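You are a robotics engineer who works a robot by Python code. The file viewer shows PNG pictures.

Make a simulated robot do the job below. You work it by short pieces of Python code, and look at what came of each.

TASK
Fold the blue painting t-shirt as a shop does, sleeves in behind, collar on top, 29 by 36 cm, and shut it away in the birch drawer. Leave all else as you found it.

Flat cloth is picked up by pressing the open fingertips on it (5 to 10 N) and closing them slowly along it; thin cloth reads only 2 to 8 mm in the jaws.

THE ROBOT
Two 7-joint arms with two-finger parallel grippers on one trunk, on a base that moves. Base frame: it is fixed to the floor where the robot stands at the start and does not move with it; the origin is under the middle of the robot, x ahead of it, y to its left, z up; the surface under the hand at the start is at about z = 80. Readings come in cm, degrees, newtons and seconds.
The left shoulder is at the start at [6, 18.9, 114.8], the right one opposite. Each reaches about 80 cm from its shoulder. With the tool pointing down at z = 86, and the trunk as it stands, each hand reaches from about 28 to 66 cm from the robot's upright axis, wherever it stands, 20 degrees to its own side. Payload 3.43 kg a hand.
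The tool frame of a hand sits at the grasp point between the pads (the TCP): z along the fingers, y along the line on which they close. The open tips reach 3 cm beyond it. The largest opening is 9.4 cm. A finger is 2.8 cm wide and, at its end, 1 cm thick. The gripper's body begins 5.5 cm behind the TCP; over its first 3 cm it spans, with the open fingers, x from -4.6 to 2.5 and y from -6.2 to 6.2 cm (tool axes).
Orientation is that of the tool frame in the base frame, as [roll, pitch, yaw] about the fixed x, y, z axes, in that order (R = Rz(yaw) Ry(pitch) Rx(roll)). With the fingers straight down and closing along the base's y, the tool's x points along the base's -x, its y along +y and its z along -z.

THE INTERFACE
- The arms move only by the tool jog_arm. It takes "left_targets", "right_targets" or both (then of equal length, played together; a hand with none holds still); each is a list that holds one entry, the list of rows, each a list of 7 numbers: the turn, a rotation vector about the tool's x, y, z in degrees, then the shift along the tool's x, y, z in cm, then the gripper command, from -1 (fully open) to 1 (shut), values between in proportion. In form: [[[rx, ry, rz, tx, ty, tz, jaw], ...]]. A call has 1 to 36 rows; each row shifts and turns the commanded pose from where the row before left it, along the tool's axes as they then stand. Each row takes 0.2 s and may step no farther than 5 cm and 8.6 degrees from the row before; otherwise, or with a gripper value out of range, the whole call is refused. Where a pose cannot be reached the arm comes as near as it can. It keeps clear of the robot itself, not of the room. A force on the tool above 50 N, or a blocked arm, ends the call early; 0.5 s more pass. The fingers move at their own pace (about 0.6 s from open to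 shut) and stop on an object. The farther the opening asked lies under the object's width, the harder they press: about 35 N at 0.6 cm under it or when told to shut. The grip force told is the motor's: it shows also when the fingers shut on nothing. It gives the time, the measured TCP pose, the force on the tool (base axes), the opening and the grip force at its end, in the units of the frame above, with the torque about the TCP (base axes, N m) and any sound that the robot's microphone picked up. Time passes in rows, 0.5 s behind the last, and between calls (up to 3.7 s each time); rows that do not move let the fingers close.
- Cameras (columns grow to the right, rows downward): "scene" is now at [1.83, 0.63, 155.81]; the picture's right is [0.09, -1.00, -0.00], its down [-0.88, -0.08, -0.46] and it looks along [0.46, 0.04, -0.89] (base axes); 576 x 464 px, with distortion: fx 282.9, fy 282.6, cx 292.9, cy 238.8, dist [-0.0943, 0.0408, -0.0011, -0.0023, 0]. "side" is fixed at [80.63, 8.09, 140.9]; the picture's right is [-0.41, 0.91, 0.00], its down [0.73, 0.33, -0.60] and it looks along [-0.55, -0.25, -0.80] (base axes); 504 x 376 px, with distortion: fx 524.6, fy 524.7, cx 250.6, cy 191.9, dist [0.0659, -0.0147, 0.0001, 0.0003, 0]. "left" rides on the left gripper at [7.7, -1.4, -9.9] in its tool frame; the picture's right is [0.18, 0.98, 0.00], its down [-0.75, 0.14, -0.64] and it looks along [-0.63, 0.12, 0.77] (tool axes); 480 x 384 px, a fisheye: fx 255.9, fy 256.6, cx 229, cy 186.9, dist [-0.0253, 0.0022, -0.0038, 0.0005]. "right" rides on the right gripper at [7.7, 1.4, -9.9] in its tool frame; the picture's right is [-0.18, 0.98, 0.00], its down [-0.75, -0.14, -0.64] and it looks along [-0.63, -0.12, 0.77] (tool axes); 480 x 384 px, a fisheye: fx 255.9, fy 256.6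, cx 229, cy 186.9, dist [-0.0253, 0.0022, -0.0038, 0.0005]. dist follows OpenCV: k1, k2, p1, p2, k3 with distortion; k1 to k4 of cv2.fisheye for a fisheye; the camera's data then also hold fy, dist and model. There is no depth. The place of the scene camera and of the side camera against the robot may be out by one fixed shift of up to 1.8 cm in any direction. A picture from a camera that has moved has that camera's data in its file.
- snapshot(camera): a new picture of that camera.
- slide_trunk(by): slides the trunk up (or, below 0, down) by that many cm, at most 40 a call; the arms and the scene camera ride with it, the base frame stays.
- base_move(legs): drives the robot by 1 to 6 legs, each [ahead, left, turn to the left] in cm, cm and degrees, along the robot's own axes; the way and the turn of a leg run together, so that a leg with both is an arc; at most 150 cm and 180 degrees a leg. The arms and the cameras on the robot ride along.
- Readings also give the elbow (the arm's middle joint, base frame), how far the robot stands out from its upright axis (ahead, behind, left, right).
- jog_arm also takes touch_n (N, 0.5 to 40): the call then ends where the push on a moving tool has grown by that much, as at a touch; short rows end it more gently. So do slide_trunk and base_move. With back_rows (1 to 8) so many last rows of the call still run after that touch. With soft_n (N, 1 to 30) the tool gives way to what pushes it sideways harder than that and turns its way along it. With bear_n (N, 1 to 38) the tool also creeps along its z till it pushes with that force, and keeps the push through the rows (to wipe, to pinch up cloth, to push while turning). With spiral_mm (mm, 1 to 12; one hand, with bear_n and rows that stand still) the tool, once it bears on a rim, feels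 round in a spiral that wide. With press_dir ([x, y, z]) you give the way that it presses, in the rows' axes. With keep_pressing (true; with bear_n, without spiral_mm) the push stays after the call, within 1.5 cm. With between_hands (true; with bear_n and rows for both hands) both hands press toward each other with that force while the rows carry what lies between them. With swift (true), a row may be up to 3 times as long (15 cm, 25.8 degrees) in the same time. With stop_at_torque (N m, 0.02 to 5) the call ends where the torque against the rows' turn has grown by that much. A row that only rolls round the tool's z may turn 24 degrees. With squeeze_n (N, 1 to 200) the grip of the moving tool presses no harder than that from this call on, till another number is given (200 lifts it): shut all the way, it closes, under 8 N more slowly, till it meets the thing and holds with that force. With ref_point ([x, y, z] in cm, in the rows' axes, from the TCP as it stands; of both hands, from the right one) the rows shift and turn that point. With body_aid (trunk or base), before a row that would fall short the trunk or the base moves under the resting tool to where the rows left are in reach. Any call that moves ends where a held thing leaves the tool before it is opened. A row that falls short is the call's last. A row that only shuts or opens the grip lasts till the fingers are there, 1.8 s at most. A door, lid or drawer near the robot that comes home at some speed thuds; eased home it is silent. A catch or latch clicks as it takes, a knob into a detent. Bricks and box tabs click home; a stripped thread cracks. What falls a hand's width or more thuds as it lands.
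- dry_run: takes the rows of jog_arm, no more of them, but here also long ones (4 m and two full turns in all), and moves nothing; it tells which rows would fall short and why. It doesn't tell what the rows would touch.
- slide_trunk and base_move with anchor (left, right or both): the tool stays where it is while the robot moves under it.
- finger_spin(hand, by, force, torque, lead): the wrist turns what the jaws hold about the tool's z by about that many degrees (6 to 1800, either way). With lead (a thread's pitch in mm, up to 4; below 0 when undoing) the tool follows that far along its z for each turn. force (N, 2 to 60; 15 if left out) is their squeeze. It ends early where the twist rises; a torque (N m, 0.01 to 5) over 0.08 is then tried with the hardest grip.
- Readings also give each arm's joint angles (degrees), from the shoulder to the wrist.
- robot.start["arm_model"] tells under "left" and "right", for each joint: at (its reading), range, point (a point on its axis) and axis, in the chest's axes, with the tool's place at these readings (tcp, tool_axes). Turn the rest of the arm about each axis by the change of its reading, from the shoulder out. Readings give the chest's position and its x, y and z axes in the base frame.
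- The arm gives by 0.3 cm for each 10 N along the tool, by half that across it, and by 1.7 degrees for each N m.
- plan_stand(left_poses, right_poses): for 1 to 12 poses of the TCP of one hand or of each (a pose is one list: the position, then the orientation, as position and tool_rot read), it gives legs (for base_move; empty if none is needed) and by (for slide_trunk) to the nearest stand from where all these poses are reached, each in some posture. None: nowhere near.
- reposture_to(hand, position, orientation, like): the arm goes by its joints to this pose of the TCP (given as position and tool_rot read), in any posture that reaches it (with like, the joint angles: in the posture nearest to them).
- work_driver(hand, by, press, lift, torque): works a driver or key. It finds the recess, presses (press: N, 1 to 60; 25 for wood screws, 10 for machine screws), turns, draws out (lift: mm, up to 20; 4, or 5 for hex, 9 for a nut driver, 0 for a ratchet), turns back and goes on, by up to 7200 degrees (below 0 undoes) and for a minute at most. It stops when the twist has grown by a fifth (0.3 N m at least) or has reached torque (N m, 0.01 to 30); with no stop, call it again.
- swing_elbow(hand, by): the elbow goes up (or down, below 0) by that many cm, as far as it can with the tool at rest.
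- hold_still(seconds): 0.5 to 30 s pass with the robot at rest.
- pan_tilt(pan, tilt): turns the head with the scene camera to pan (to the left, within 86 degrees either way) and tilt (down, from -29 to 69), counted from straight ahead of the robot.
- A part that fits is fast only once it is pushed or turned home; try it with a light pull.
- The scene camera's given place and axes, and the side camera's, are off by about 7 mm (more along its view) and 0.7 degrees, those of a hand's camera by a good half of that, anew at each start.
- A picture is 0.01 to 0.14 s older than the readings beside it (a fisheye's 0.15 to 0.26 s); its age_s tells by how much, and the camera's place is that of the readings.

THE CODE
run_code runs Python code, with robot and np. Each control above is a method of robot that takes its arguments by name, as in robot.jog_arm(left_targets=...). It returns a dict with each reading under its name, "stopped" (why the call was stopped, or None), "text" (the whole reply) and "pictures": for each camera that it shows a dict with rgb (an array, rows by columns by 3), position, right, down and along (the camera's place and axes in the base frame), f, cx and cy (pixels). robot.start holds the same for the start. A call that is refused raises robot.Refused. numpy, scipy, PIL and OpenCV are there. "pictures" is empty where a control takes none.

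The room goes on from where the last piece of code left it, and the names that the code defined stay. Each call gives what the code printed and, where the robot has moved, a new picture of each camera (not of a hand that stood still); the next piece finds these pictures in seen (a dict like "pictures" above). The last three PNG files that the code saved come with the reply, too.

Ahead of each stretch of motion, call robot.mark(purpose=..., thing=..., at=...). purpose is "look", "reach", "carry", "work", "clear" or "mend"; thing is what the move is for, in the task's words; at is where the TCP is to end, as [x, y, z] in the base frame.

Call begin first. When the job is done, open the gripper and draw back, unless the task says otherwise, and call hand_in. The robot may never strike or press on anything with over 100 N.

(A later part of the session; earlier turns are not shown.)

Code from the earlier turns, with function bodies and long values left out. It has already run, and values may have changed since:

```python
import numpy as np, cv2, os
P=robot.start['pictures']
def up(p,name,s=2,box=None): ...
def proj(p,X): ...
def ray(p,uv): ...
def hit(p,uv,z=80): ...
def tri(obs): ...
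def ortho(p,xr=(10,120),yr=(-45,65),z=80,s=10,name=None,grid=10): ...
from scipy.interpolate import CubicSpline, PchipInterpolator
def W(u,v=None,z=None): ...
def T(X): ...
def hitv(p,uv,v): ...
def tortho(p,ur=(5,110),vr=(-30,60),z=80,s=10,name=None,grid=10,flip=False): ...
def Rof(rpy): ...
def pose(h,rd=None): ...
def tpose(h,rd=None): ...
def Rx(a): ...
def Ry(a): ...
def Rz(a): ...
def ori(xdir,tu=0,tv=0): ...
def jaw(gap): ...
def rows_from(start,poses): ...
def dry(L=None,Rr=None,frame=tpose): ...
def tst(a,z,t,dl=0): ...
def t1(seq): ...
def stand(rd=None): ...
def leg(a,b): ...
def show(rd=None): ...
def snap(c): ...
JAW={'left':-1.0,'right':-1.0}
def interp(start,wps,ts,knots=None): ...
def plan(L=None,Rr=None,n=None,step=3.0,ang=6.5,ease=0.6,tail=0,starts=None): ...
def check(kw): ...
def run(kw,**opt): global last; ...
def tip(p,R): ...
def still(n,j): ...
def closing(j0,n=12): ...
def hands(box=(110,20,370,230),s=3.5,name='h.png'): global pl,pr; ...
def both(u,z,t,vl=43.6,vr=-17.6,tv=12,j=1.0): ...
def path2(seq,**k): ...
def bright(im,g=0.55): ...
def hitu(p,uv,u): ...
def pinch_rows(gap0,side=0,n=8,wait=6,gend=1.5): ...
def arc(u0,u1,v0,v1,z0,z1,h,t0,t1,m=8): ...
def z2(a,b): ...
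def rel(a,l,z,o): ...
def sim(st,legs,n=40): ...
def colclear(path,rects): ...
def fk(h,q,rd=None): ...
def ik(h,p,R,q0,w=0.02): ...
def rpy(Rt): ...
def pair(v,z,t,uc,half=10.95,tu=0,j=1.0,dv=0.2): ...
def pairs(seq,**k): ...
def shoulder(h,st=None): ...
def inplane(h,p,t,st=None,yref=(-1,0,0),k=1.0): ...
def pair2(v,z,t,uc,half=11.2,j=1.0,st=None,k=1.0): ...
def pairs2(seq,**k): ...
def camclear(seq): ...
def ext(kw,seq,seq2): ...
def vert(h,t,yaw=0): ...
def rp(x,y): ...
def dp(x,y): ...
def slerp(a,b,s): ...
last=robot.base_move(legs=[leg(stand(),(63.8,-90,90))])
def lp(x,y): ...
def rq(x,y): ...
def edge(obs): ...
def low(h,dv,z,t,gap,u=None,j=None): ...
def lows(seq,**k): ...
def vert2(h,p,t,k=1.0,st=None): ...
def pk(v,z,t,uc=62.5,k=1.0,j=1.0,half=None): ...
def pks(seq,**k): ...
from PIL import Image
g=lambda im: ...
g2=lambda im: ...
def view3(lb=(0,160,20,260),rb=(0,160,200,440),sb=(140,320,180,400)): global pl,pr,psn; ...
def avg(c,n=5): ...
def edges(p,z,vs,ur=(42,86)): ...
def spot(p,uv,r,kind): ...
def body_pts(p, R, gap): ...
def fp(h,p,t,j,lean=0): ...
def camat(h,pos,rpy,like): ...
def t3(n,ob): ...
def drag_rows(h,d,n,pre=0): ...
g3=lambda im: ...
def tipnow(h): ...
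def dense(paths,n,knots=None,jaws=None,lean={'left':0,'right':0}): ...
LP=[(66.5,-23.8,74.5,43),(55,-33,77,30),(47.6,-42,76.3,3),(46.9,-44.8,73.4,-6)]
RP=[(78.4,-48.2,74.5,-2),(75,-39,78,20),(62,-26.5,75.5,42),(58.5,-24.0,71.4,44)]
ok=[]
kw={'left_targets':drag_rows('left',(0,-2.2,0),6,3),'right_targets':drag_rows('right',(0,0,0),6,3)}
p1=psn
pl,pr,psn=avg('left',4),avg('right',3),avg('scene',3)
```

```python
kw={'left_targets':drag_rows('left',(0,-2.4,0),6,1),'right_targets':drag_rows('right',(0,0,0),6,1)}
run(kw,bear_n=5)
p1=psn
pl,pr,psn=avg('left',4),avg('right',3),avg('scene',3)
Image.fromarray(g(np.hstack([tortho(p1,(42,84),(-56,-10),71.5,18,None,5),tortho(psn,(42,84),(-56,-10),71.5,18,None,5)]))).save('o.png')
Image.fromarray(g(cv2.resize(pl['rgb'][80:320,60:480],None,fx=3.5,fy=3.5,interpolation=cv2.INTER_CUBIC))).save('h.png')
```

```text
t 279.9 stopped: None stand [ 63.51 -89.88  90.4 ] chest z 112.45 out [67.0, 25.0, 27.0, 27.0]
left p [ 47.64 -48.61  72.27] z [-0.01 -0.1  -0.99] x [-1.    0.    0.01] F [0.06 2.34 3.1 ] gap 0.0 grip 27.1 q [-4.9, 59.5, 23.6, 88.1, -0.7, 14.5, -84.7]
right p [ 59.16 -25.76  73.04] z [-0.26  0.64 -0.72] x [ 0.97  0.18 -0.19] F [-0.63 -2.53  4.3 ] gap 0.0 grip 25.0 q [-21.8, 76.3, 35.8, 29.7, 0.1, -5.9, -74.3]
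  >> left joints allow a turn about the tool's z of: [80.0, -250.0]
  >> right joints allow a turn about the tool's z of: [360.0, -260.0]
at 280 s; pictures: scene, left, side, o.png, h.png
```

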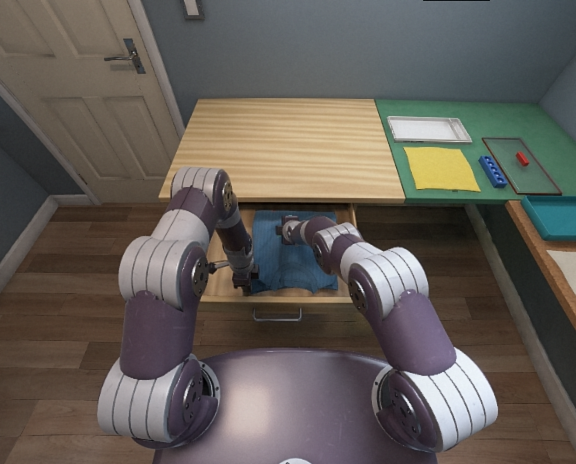

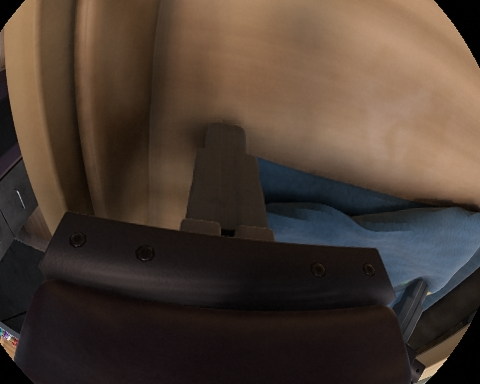

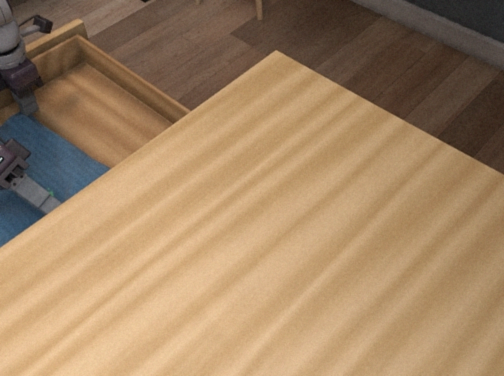

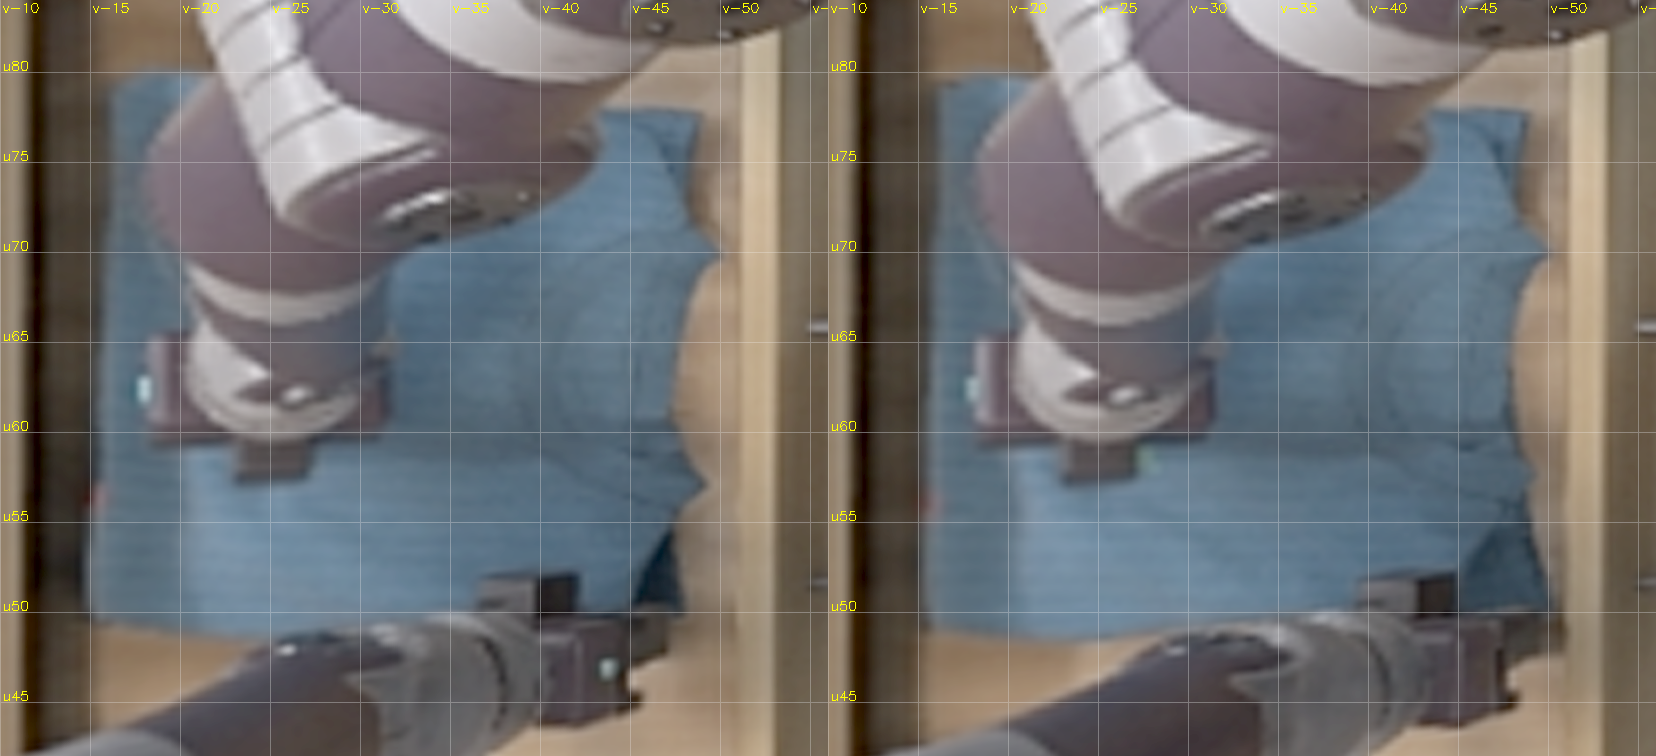

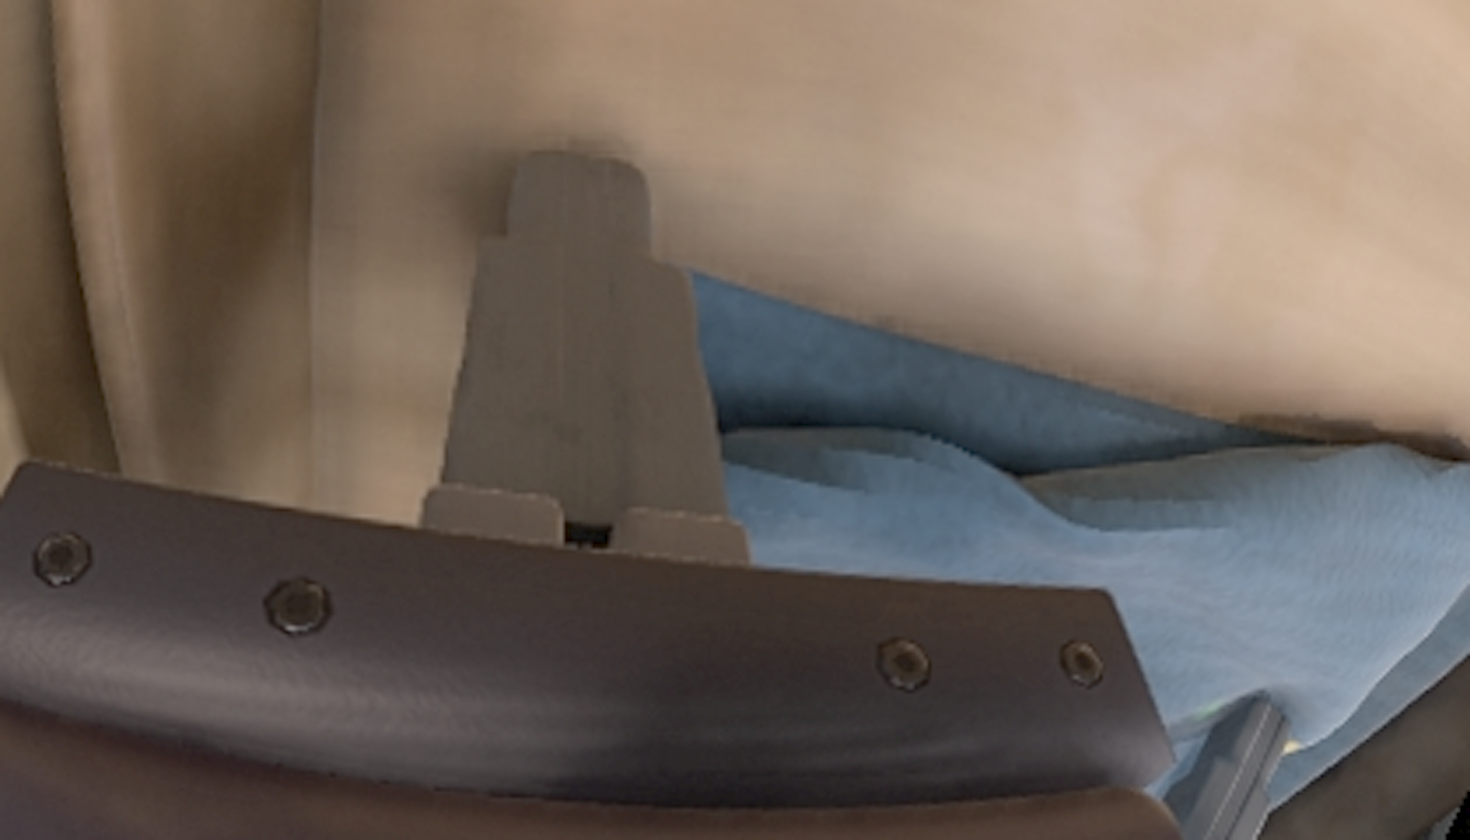

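```python
LP=[(47.4,-49.2,74,-2),(47.0,-53,80.5,16),(46.8,-59.3,79.5,26),(46.8,-59.0,71.5,28)]
RP=[(58.8,-24.6,74.5,44),(66,-30,81,44),(77,-39,87,42),(81,-43,89,41)]
q=np.array(last['left_joint angles'])
for x in LP+[(46.8,-45,71.5,40),(46.8,-30,71.5,52),(46.8,-17.5,71.5,60)]:
    p,R,j=fp('left',x[:3],x[3],1);q,e=ik('left',p,R,q);B,F,C=body_pts(p+3*R[:,2],R,0)
    print(q.round(0),round(e,2),'low',B[:,2].min().round(1),'v',B[:,1].min().round(1),B[:,1].max().round(1),'F',F[:,2].min().round(1),'cam',C.round(1))
for ln in (0,-0.6,-0.3):
    kw=dense({'left':LP,'right':RP},18,[0,.16,.44,.7,1],jaws={'right':1.0},lean={'left':ln,'right':0})
    # the right fingers open once they are off the cloth
    for i,r in enumerate(kw['right_targets'][0]): r[6]=float(np.interp(i,[5,11],[1,-1]))
    print(ln,end=' ');okk=check(kw)
```

```text
[ -5.  49.  25.  97.  -0.  10. -85.] 0.0 low 82.3 v -55.1 -42.6 F 74.0 cam [ 39.7 -48.8  86.9]
[ -4.  28.  35. 121.  -0. -21. -86.] 0.0 low 86.9 v -62.1 -49.4 F 80.2 cam [ 39.  -56.5  92.7]
[ -5.  26.  53. 127.  -0. -52. -86.] 0.0 low 84.3 v -70.0 -57.4 F 79.0 cam [ 38.6 -64.8  90.8]
[ -5.  44.  59. 110.  -0. -61. -86.] 0.0 low 76.0 v -69.9 -57.4 F 71.0 cam [ 38.6 -64.9  82.6]
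[ -3.  50.  49.  95.  -0. -54. -88.] 0.0 low 74.0 v -57.2 -45.6 F 70.8 cam [ 38.6 -53.1  81.2]
[ -2.  65.  36.  73.  -0. -46. -89.] 0.0 low 71.8 v -43.0 -32.8 F 70.7 cam [ 38.7 -40.   79.3]
[ -2.  88.  18.  46.  -0. -32. -89.] 0.0 low 70.3 v -30.7 -21.7 F 70.6 cam [ 38.7 -28.5  77.8]
0 left_targets 18 max ang 5.2 step 2.6
right_targets 18 max ang 2.4 step 5.1
every row is in reach
-0.6 left_targets 18 max ang 5.2 step 2.6
right_targets 18 max ang 2.4 step 5.1
every row is in reach
-0.3 left_targets 18 max ang 5.2 step 2.6
right_targets 18 max ang 2.4 step 5.1
every row is in reach
at 280 s; pictures: scene, side
```

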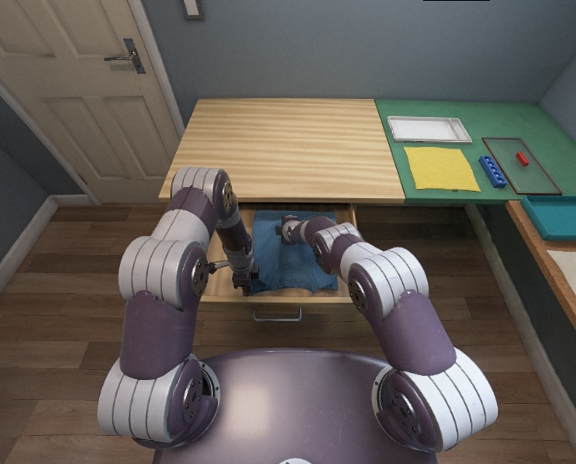

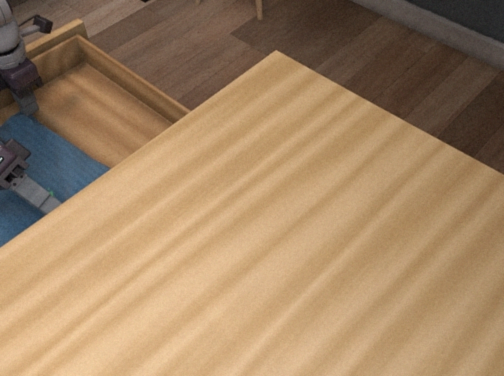

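```python
RP=[(58.8,-24.6,74.5,44),(65.5,-30,80.5,44),(74,-37,85.5,42),(81,-43,89,41)]
kw=dense({'left':LP,'right':RP},19,[0,.16,.44,.7,1],jaws={'right':1.0},lean={'left':-0.3,'right':0})
for i,r in enumerate(kw['right_targets'][0]): r[6]=float(np.interp(i,[5,11],[1,-1]))
if check(kw):
    robot.mark(purpose='reach',thing='birch drawer',at=list(map(float,W(46.8,-60.4,74.1))))
    run(kw)
    pl,pr,psn=avg('left',3),avg('right',4),avg('scene',5);sd=avg('side',3)
    Image.fromarray(g(np.hstack([tortho(psn,(42,84),(-56,-10),71,18,None,5),tortho(pr,(42,84),(-56,-10),71,18,None,5)]))).save('o.png')
    Image.fromarray(g(cv2.resize(psn['rgb'][190:330,220:380],None,fx=7,fy=7,interpolation=cv2.INTER_CUBIC))).save('s.png')
    Image.fromarray(g(cv2.resize(pr['rgb'][40:260,100:420],None,fx=4.5,fy=4.5,interpolation=cv2.INTER_CUBIC))).save('h.png')
    print([tuple(map(float,x)) for x in edges(psn,71,[-17,-20,-23,-26,-29,-32,-35,-38,-41,-44,-47])])
```

```text
left_targets 19 max ang 4.9 step 2.4
right_targets 19 max ang 1.6 step 3.4
every row is in reach
t 284.9 stopped: None stand [ 63.51 -89.88  90.4 ] chest z 112.46 out [51.0, 25.0, 28.0, 28.0]
left p [ 46.74 -60.5   74.07] z [ 0.04  0.46 -0.89] x [-1.    0.02 -0.03] F [-0.09  0.28  0.1 ] gap 0.0 grip 26.9 q [-5.2, 43.1, 60.3, 108.9, 0.4, -59.8, -85.8]
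right p [ 81.04 -44.91  91.18] z [-0.02  0.65 -0.76] x [ 1.    0.01 -0.02] F [-1.08 -0.88  0.6 ] gap 9.41 grip 0.2 q [-2.2, -4.9, 70.3, 98.2, 0.4, -24.4, -88.3]
  >> left joints allow a turn about the tool's z of: [80.0, -250.0]
  >> right joints allow a turn about the tool's z of: [260.0, -80.0]
[(-17.0, 48.9, 79.8, 30.8), (-20.0, 48.6, 80.0, 31.4), (-23.0, 48.4, 79.7, 31.3), (-26.0, 48.6, 79.2, 30.5), (-29.0, 49.0, 78.9, 29.8), (-32.0, 49.2, 78.4, 29.2), (-35.0, 49.7, 78.0, 28.4), (-38.0, 50.0, 78.0, 28.0), (-41.0, 50.0, 78.0, 28.1), (-44.0, 49.8, 78.0, 28.2), (-47.0, 49.7, 78.0, 28.3)]
at 285 s; pictures: scene, right, left, side, o.png, s.png, h.png
```

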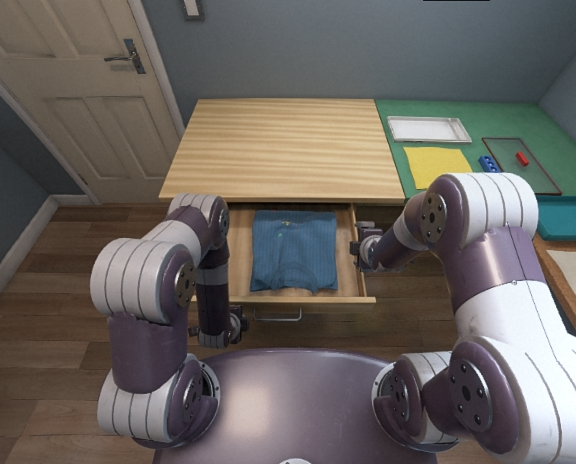

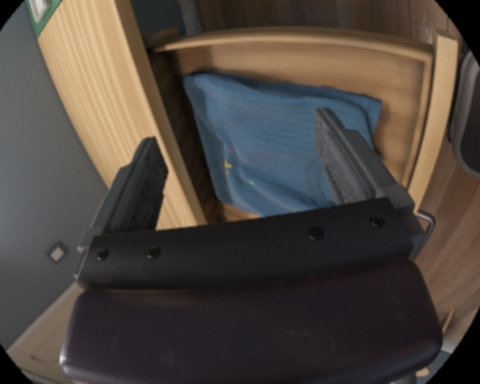

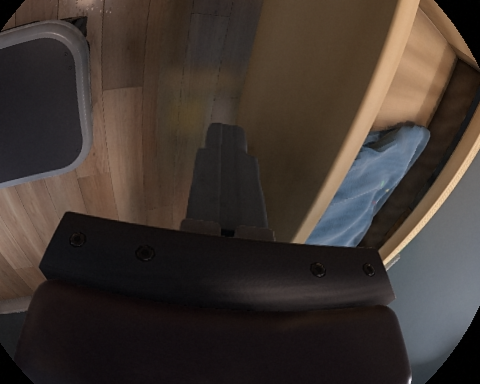

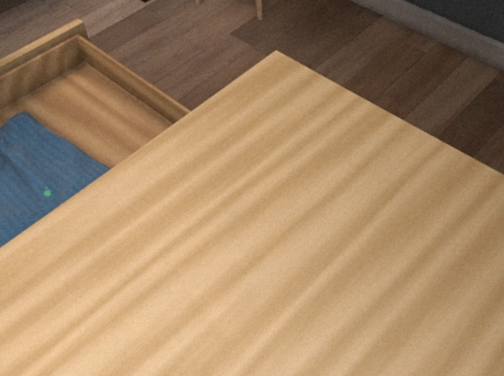

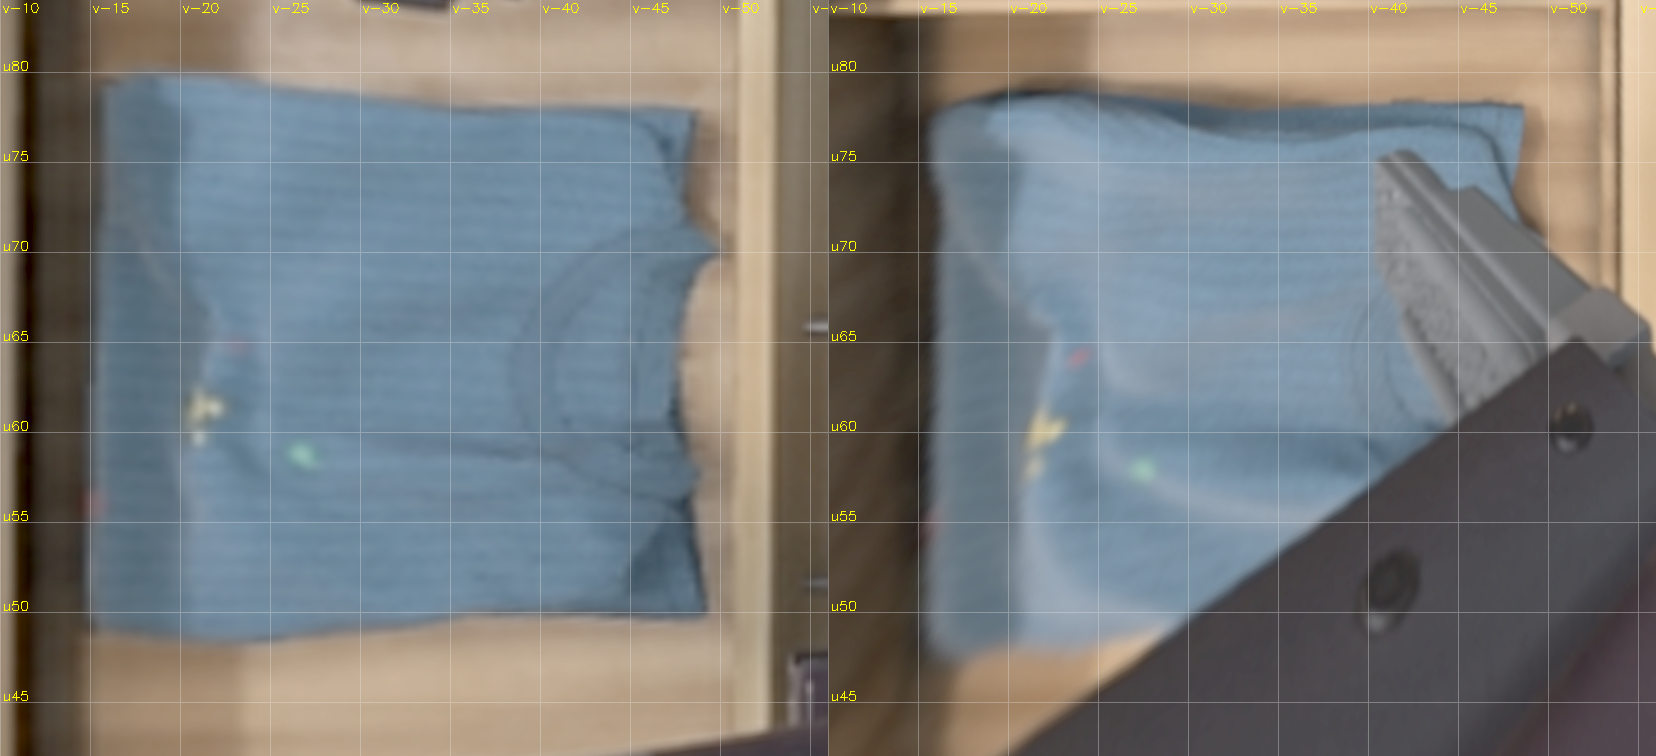

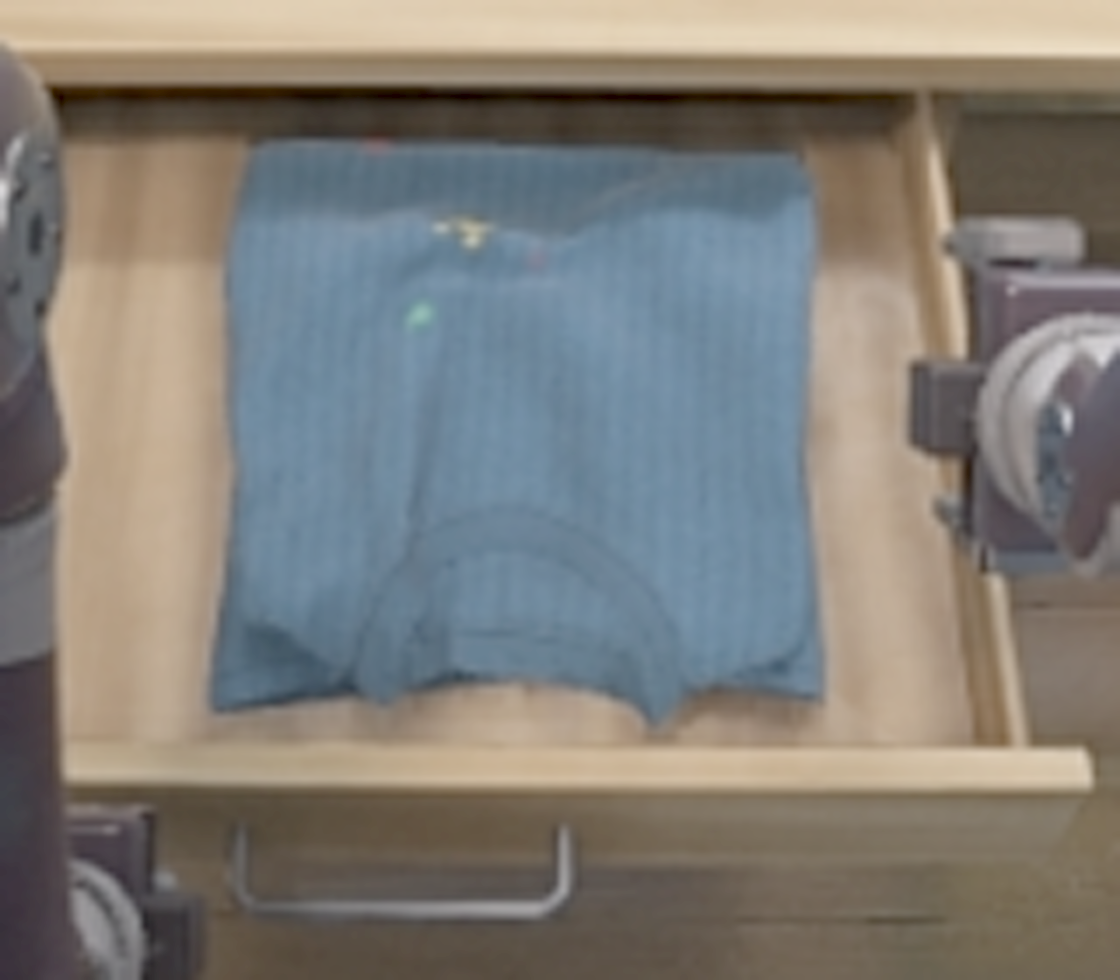

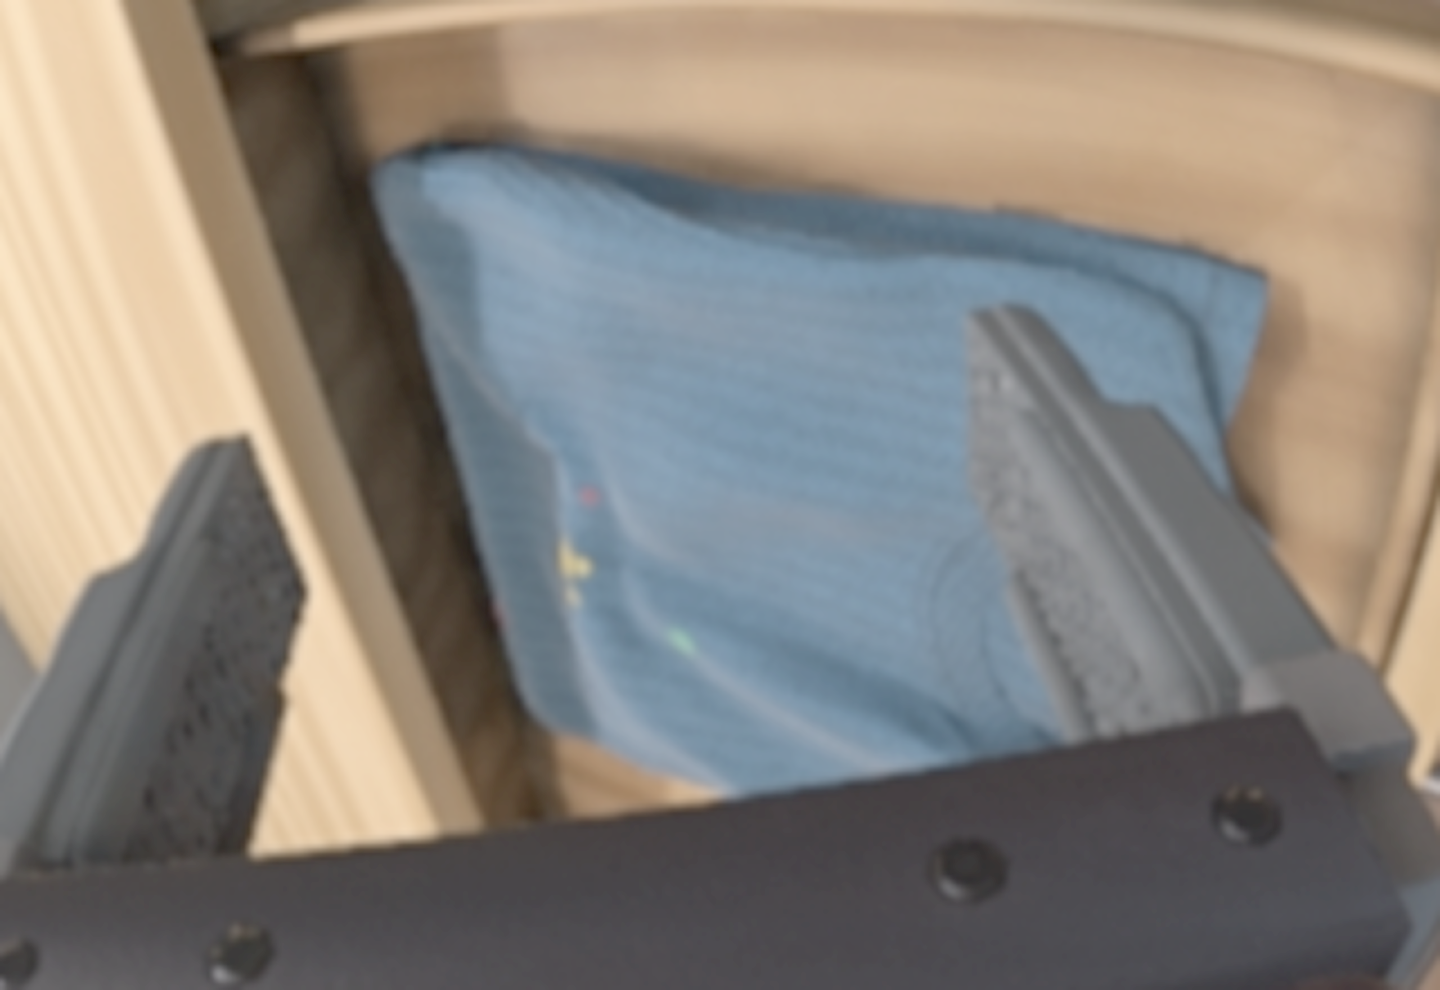

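```python
LP=[(46.8,-56,71.5,30),(46.8,-45,71.5,40),(46.8,-30,71.5,52),(46.8,-20.3,71.5,58)]
kw=dense({'left':LP},26,[0,.16,.42,.76,1])
print(np.round(np.linalg.norm(np.array(kw['left_targets'][0])[:,3:6],axis=1),1))
if check(kw):
    robot.mark(purpose='work',thing='birch drawer',at=list(map(float,W(46.8,-20,73.1))))
    run(kw)
    pl,psn=avg('left',3),avg('scene',3)
    Image.fromarray(g(cv2.resize(psn['rgb'][160:280,170:400],None,fx=5,fy=5,interpolation=cv2.INTER_CUBIC))).save('s.png')
```

```text
[0.3 0.4 0.5 0.6 0.7 0.9 1.2 1.6 1.9 2.2 2.2 2.2 2.2 2.3 2.2 2.2 2.  1.9 1.7 1.6 1.4 1.3 1.2 1.1 1.  1. ]
left_targets 26 max ang 2.1 step 2.3
every row is in reach
t 290.5 stopped: None stand [ 63.51 -89.88  90.4 ] chest z 112.44 out [70.0, 25.0, 28.0, 28.0]
left p [ 46.52 -23.69  72.62] z [ 0.03  0.84 -0.55] x [-1.    0.02 -0.02] F [ -4.09 -13.69  -8.4 ] gap 0.0 grip 27.0 q [-1.8, 78.4, 28.2, 51.7, -0.1, -35.3, -88.5]
right p [ 80.94 -44.95  91.25] z [-0.02  0.65 -0.76] x [ 1.    0.01 -0.02] F [-0.7  -0.76  0.7 ] gap 9.41 grip 0.1 q [-2.3, -5.1, 70.3, 98.4, 0.5, -24.4, -88.4]
  >> left joints allow a turn about the tool's z of: [80.0, -260.0]
at 290 s; pictures: scene, left, side, s.png
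```

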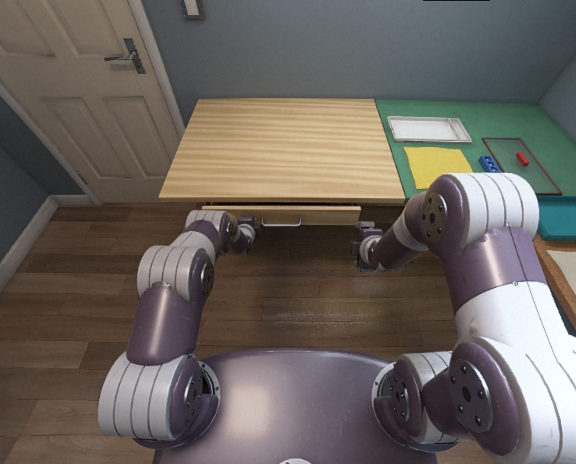

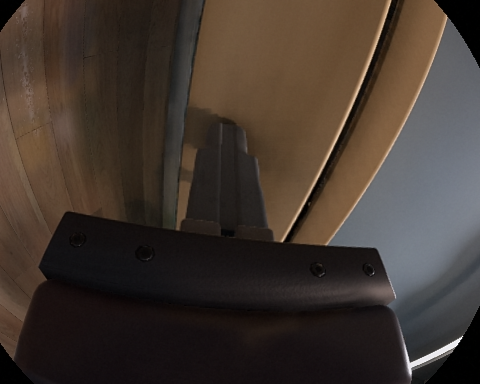

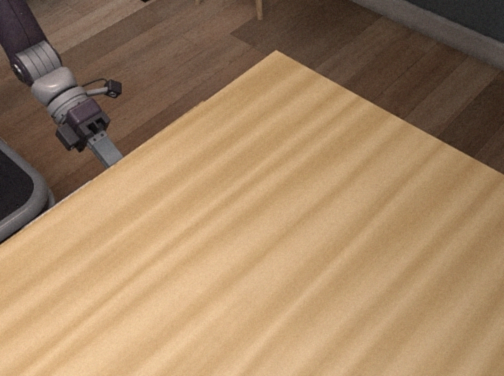

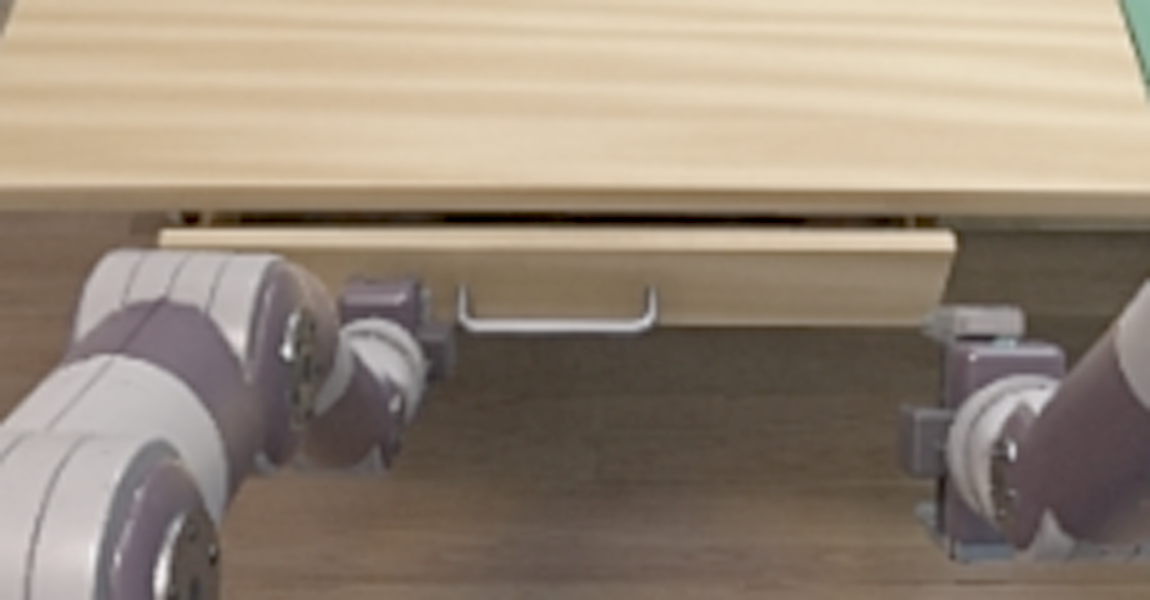

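```python
p,R=tpose('left')
steps=[0.45]*6+[0.25]*10
kw={'left_targets':[[[0,0,0,*map(float,R.T@np.array([0,s,0])),1.0] for s in steps]]}
if check(kw):
    run(kw,touch_n=10)
    pl,psn=avg('left',3),avg('scene',3)
    Image.fromarray(g(cv2.resize(psn['rgb'][160:280,170:400],None,fx=5,fy=5,interpolation=cv2.INTER_CUBIC))).save('s.png')
    print(tipnow('left'))
```

```text
left_targets 16 max ang 0.0 step 0.4
every row is in reach
t 293.3 stopped: stopped in row 12 (left hand): the force on the tool changed by as much as was asked; the commanded pose now lies on the row's line, as far along as the tool got stand [ 63.52 -89.84  90.4 ] chest z 112.47 out [73.0, 25.0, 28.0, 28.0]
left p [ 46.52 -20.34  72.64] z [ 0.02  0.83 -0.55] x [-1.    0.01 -0.02] F [-0.16 -4.27  2.9 ] gap 0.0 grip 27.0 q [-1.7, 85.8, 21.0, 43.3, 0.2, -26.8, -88.7]
right p [ 81.02 -45.01  91.25] z [-0.02  0.65 -0.76] x [ 1.    0.01 -0.02] F [-0.95 -0.95  0.9 ] gap 9.41 grip 0.0 q [-2.3, -5.0, 70.3, 98.3, 0.5, -24.4, -88.4]
  >> left joints allow a turn about the tool's z of: [80.0, -260.0]
  >> heard: thud
  >> stopped in row 12 (left hand): the force on the tool changed by as much as was asked; the commanded pose now lies on the row's line, as far along as the tool got
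[ 46.58 -17.84  70.98  56.51]
at 293 s; pictures: scene, left, side, s.png
```

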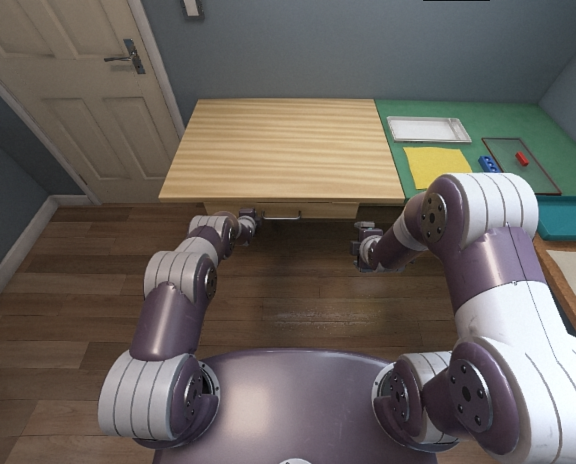

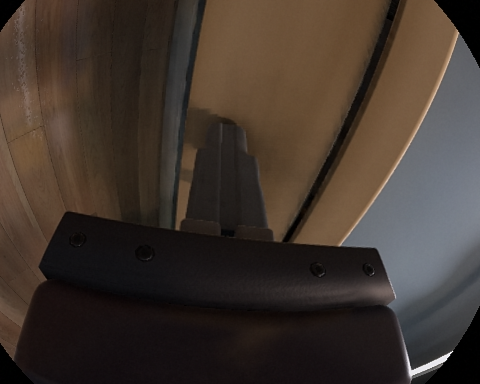

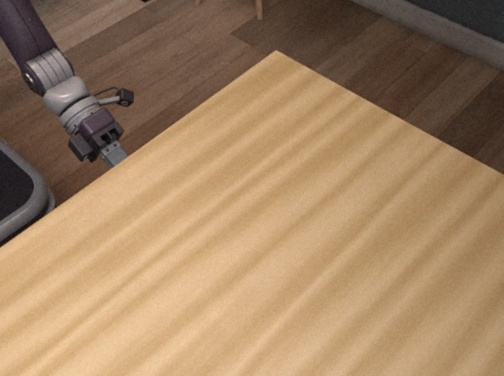

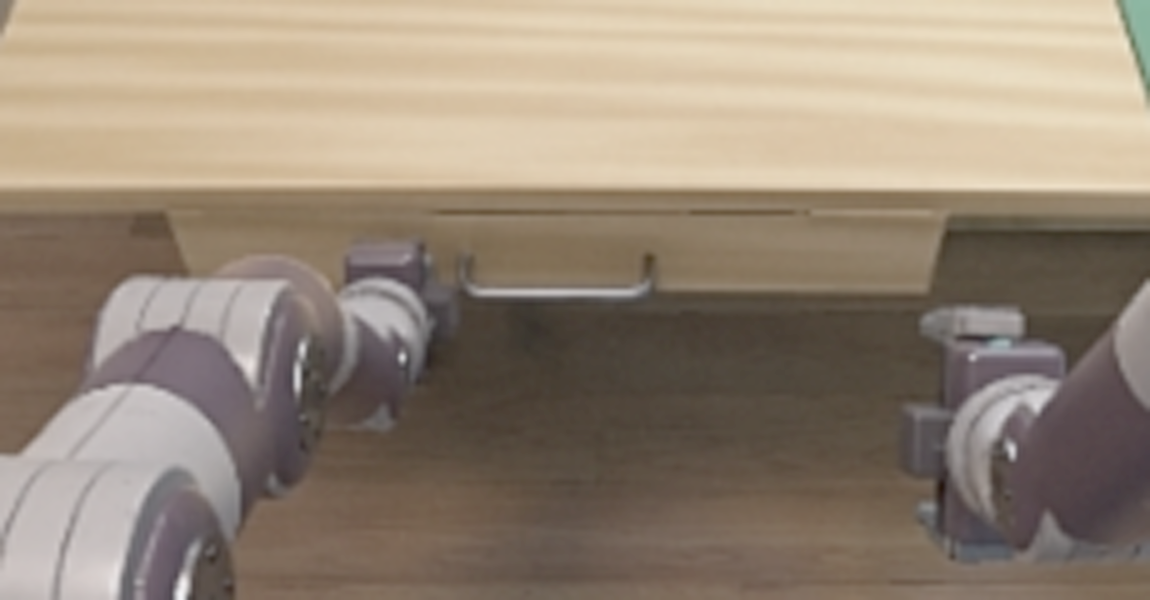

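```python
for z in (71.75,72.5):
    a=T(hit(psn,[(170+555/5,160+294/5)],z))[0];b=T(hit(p1,[(220+400/7,190+911/7)],z))[0];print(z,a,b,'travel',a[1]-b[1])
LP=[(46.3,-24,72.5,56),(45,-34,80,50),(44.5,-42,88,44)]
kw=dense({'left':LP},14,[0,.27,.65,1])
for i,r in enumerate(kw['left_targets'][0]): r[6]=float(np.interp(i,[4,10],[1,-1]))
if check(kw):
    robot.mark(purpose='clear',thing='birch drawer',at=list(map(float,W(44.5,-44,90.2))))
    run(kw)
    pl,pr,psn=avg('left',3),avg('right',3),avg('scene',4)
    Image.fromarray(g(cv2.resize(psn['rgb'],None,fx=2.2,fy=2.2,interpolation=cv2.INTER_CUBIC))).save('s.png')
    Image.fromarray(g(np.hstack([pl['rgb'],pr['rgb']]))).resize((1728,691),Image.LANCZOS).save('h.png')
    Image.fromarray(g(np.hstack([tortho(P['scene'],(0,175),(-40,55),80,6,None,10),tortho(psn,(0,175),(-40,55),80,6,None,10)]))).save('o.png')
```

```text
71.75 [ 59.15 -20.02  71.75] [ 58.91 -58.93  71.75] travel 38.90691101799731
72.5 [ 59.19 -20.63  72.5 ] [ 58.95 -59.18  72.5 ] travel 38.55320751268892
left_targets 14 max ang 1.9 step 3.4
every row is in reach
t 296.6 stopped: None stand [ 63.51 -89.88  90.4 ] chest z 112.46 out [52.0, 25.0, 30.0, 28.0]
left p [ 44.43 -44.05  90.05] z [ 0.    0.69 -0.72] x [-1.    0.01  0.  ] F [-0.19  0.25  0.2 ] gap 9.35 grip 0.0 q [0.7, 16.9, 46.7, 112.7, -1.0, -40.4, -90.2]
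right p [ 80.99 -44.96  91.24] z [-0.02  0.65 -0.76] x [ 1.    0.01 -0.02] F [-0.7  -1.07  0.6 ] gap 9.41 grip 0.1 q [-2.3, -5.0, 70.3, 98.3, 0.5, -24.3, -88.4]
  >> left joints allow a turn about the tool's z of: [80.0, -260.0]
at 297 s; pictures: scene, left, side, s.png, h.png, o.png
```

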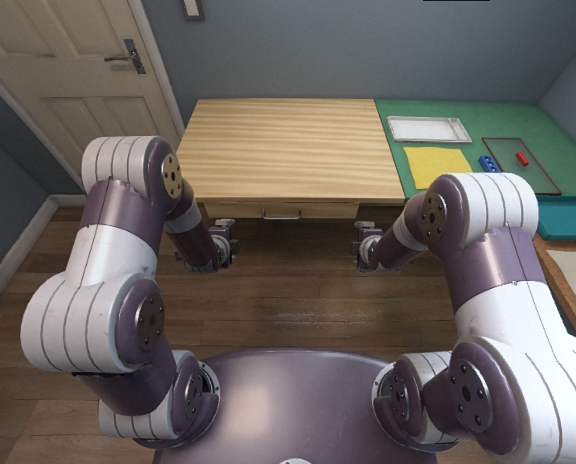

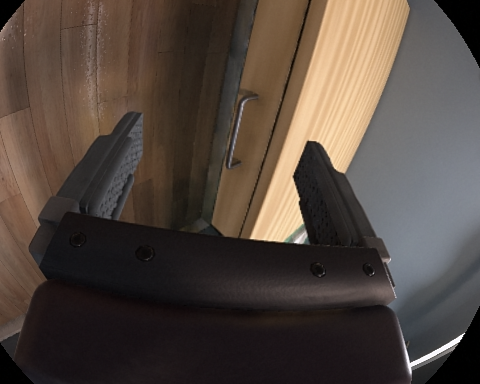

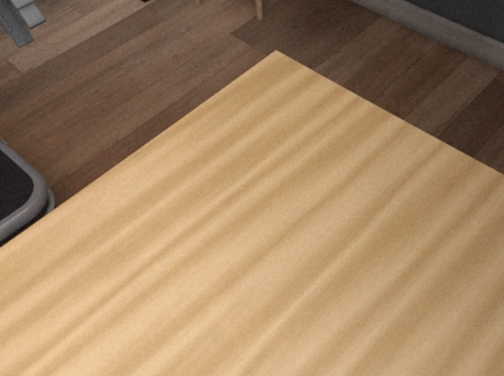

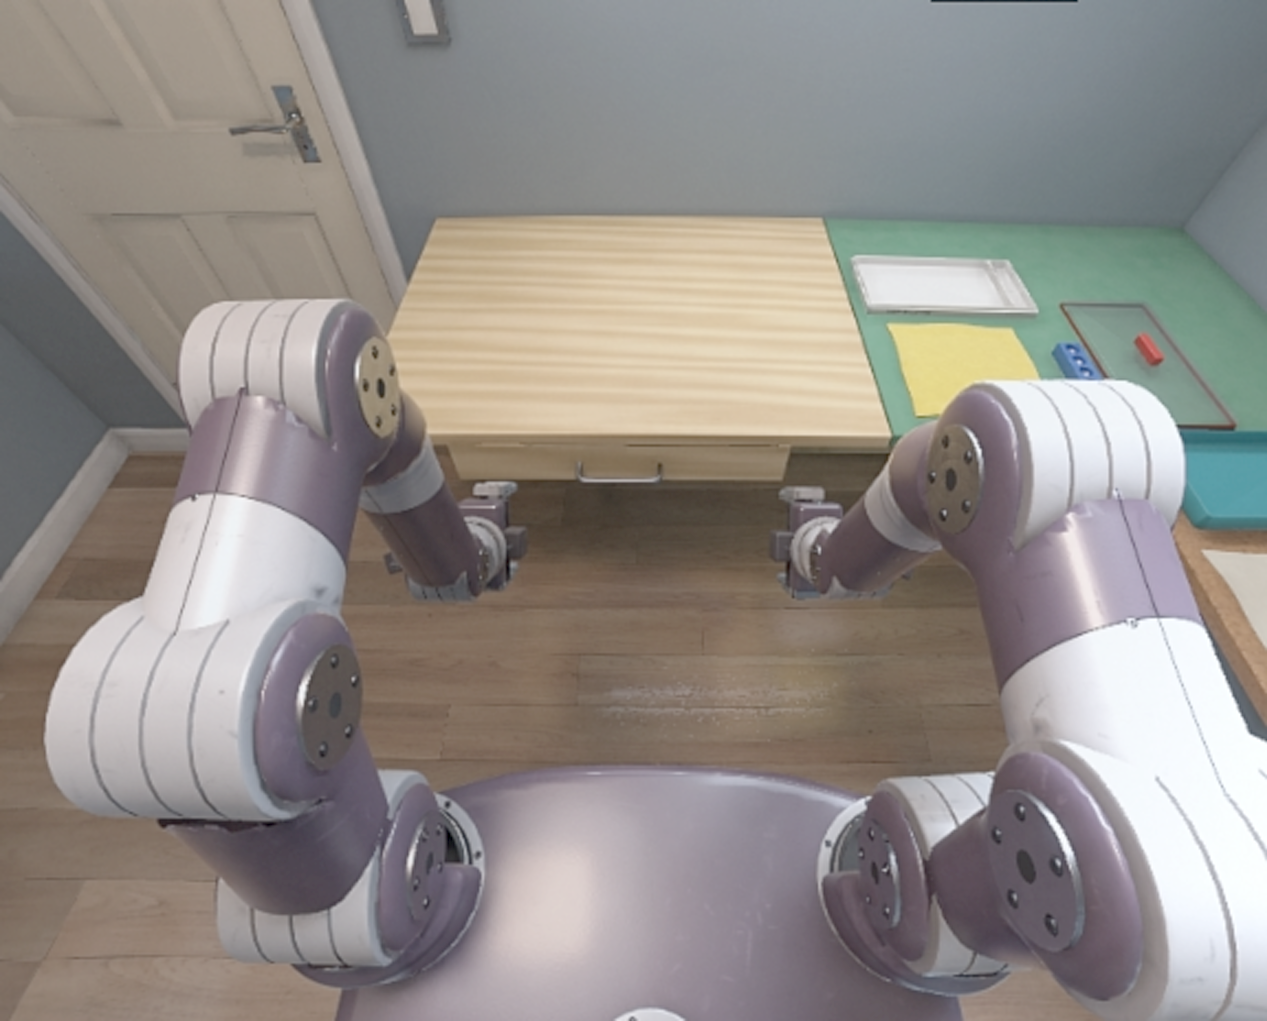

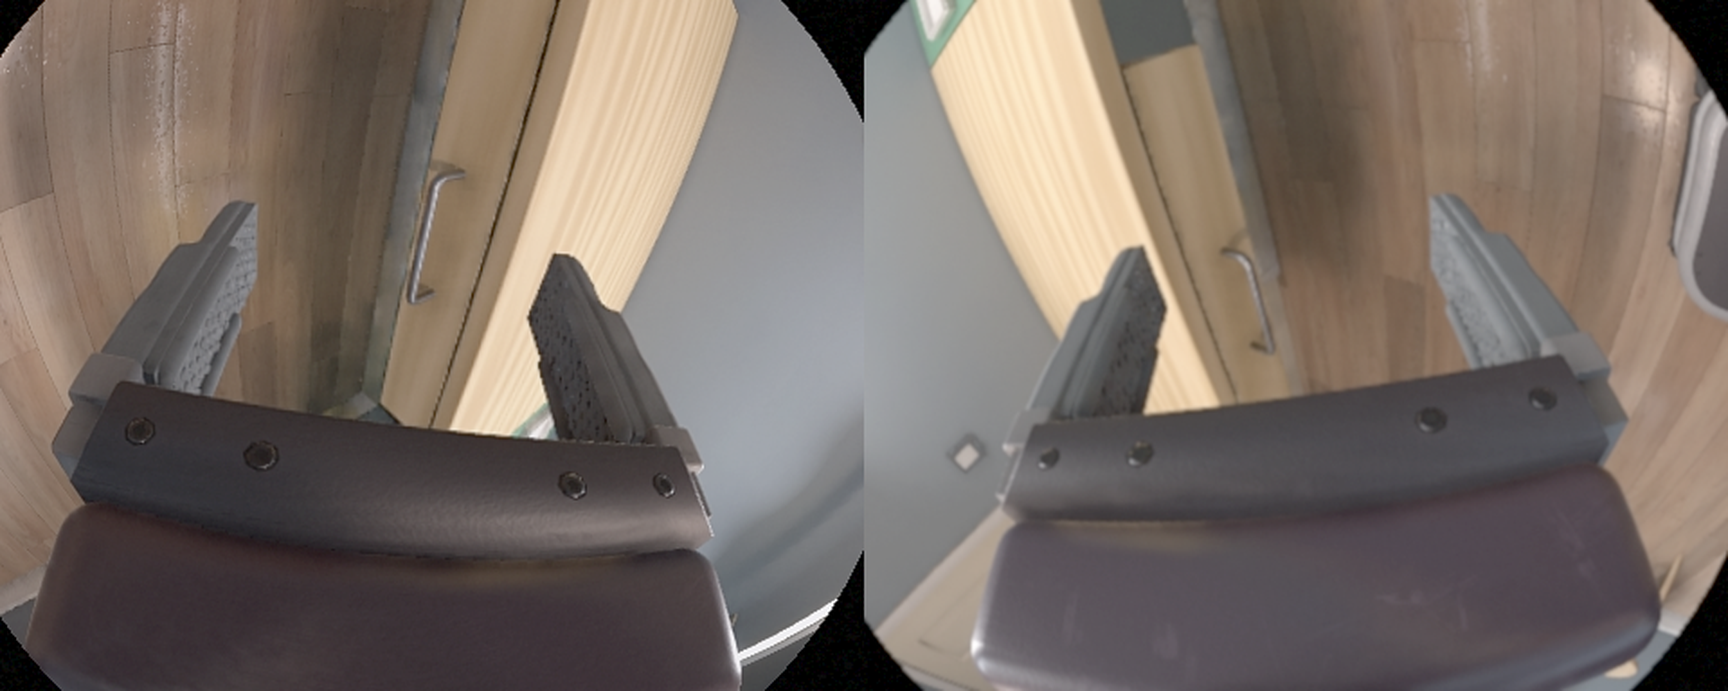

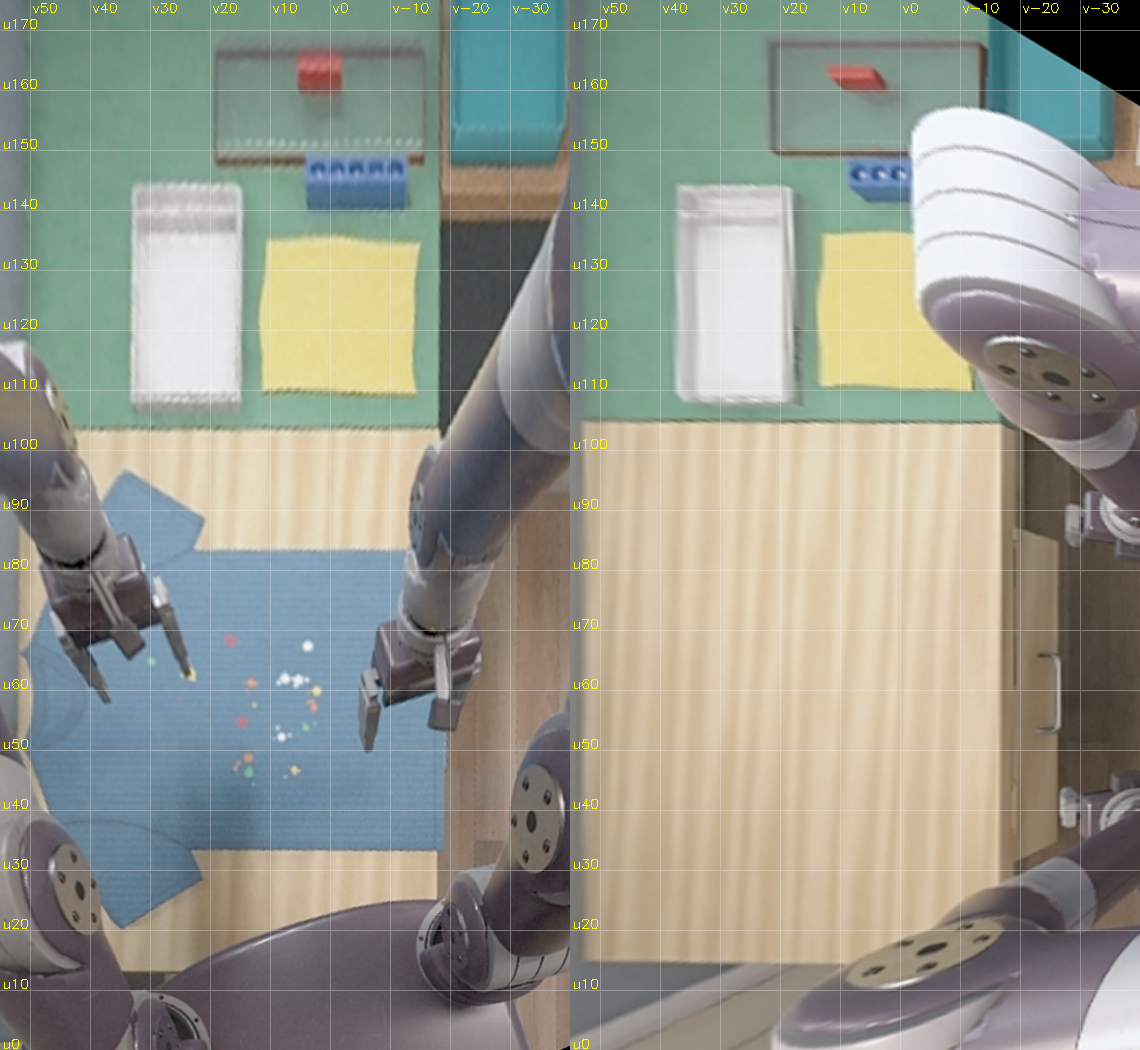

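Request:
hand_in()

```text
Handed in.
```

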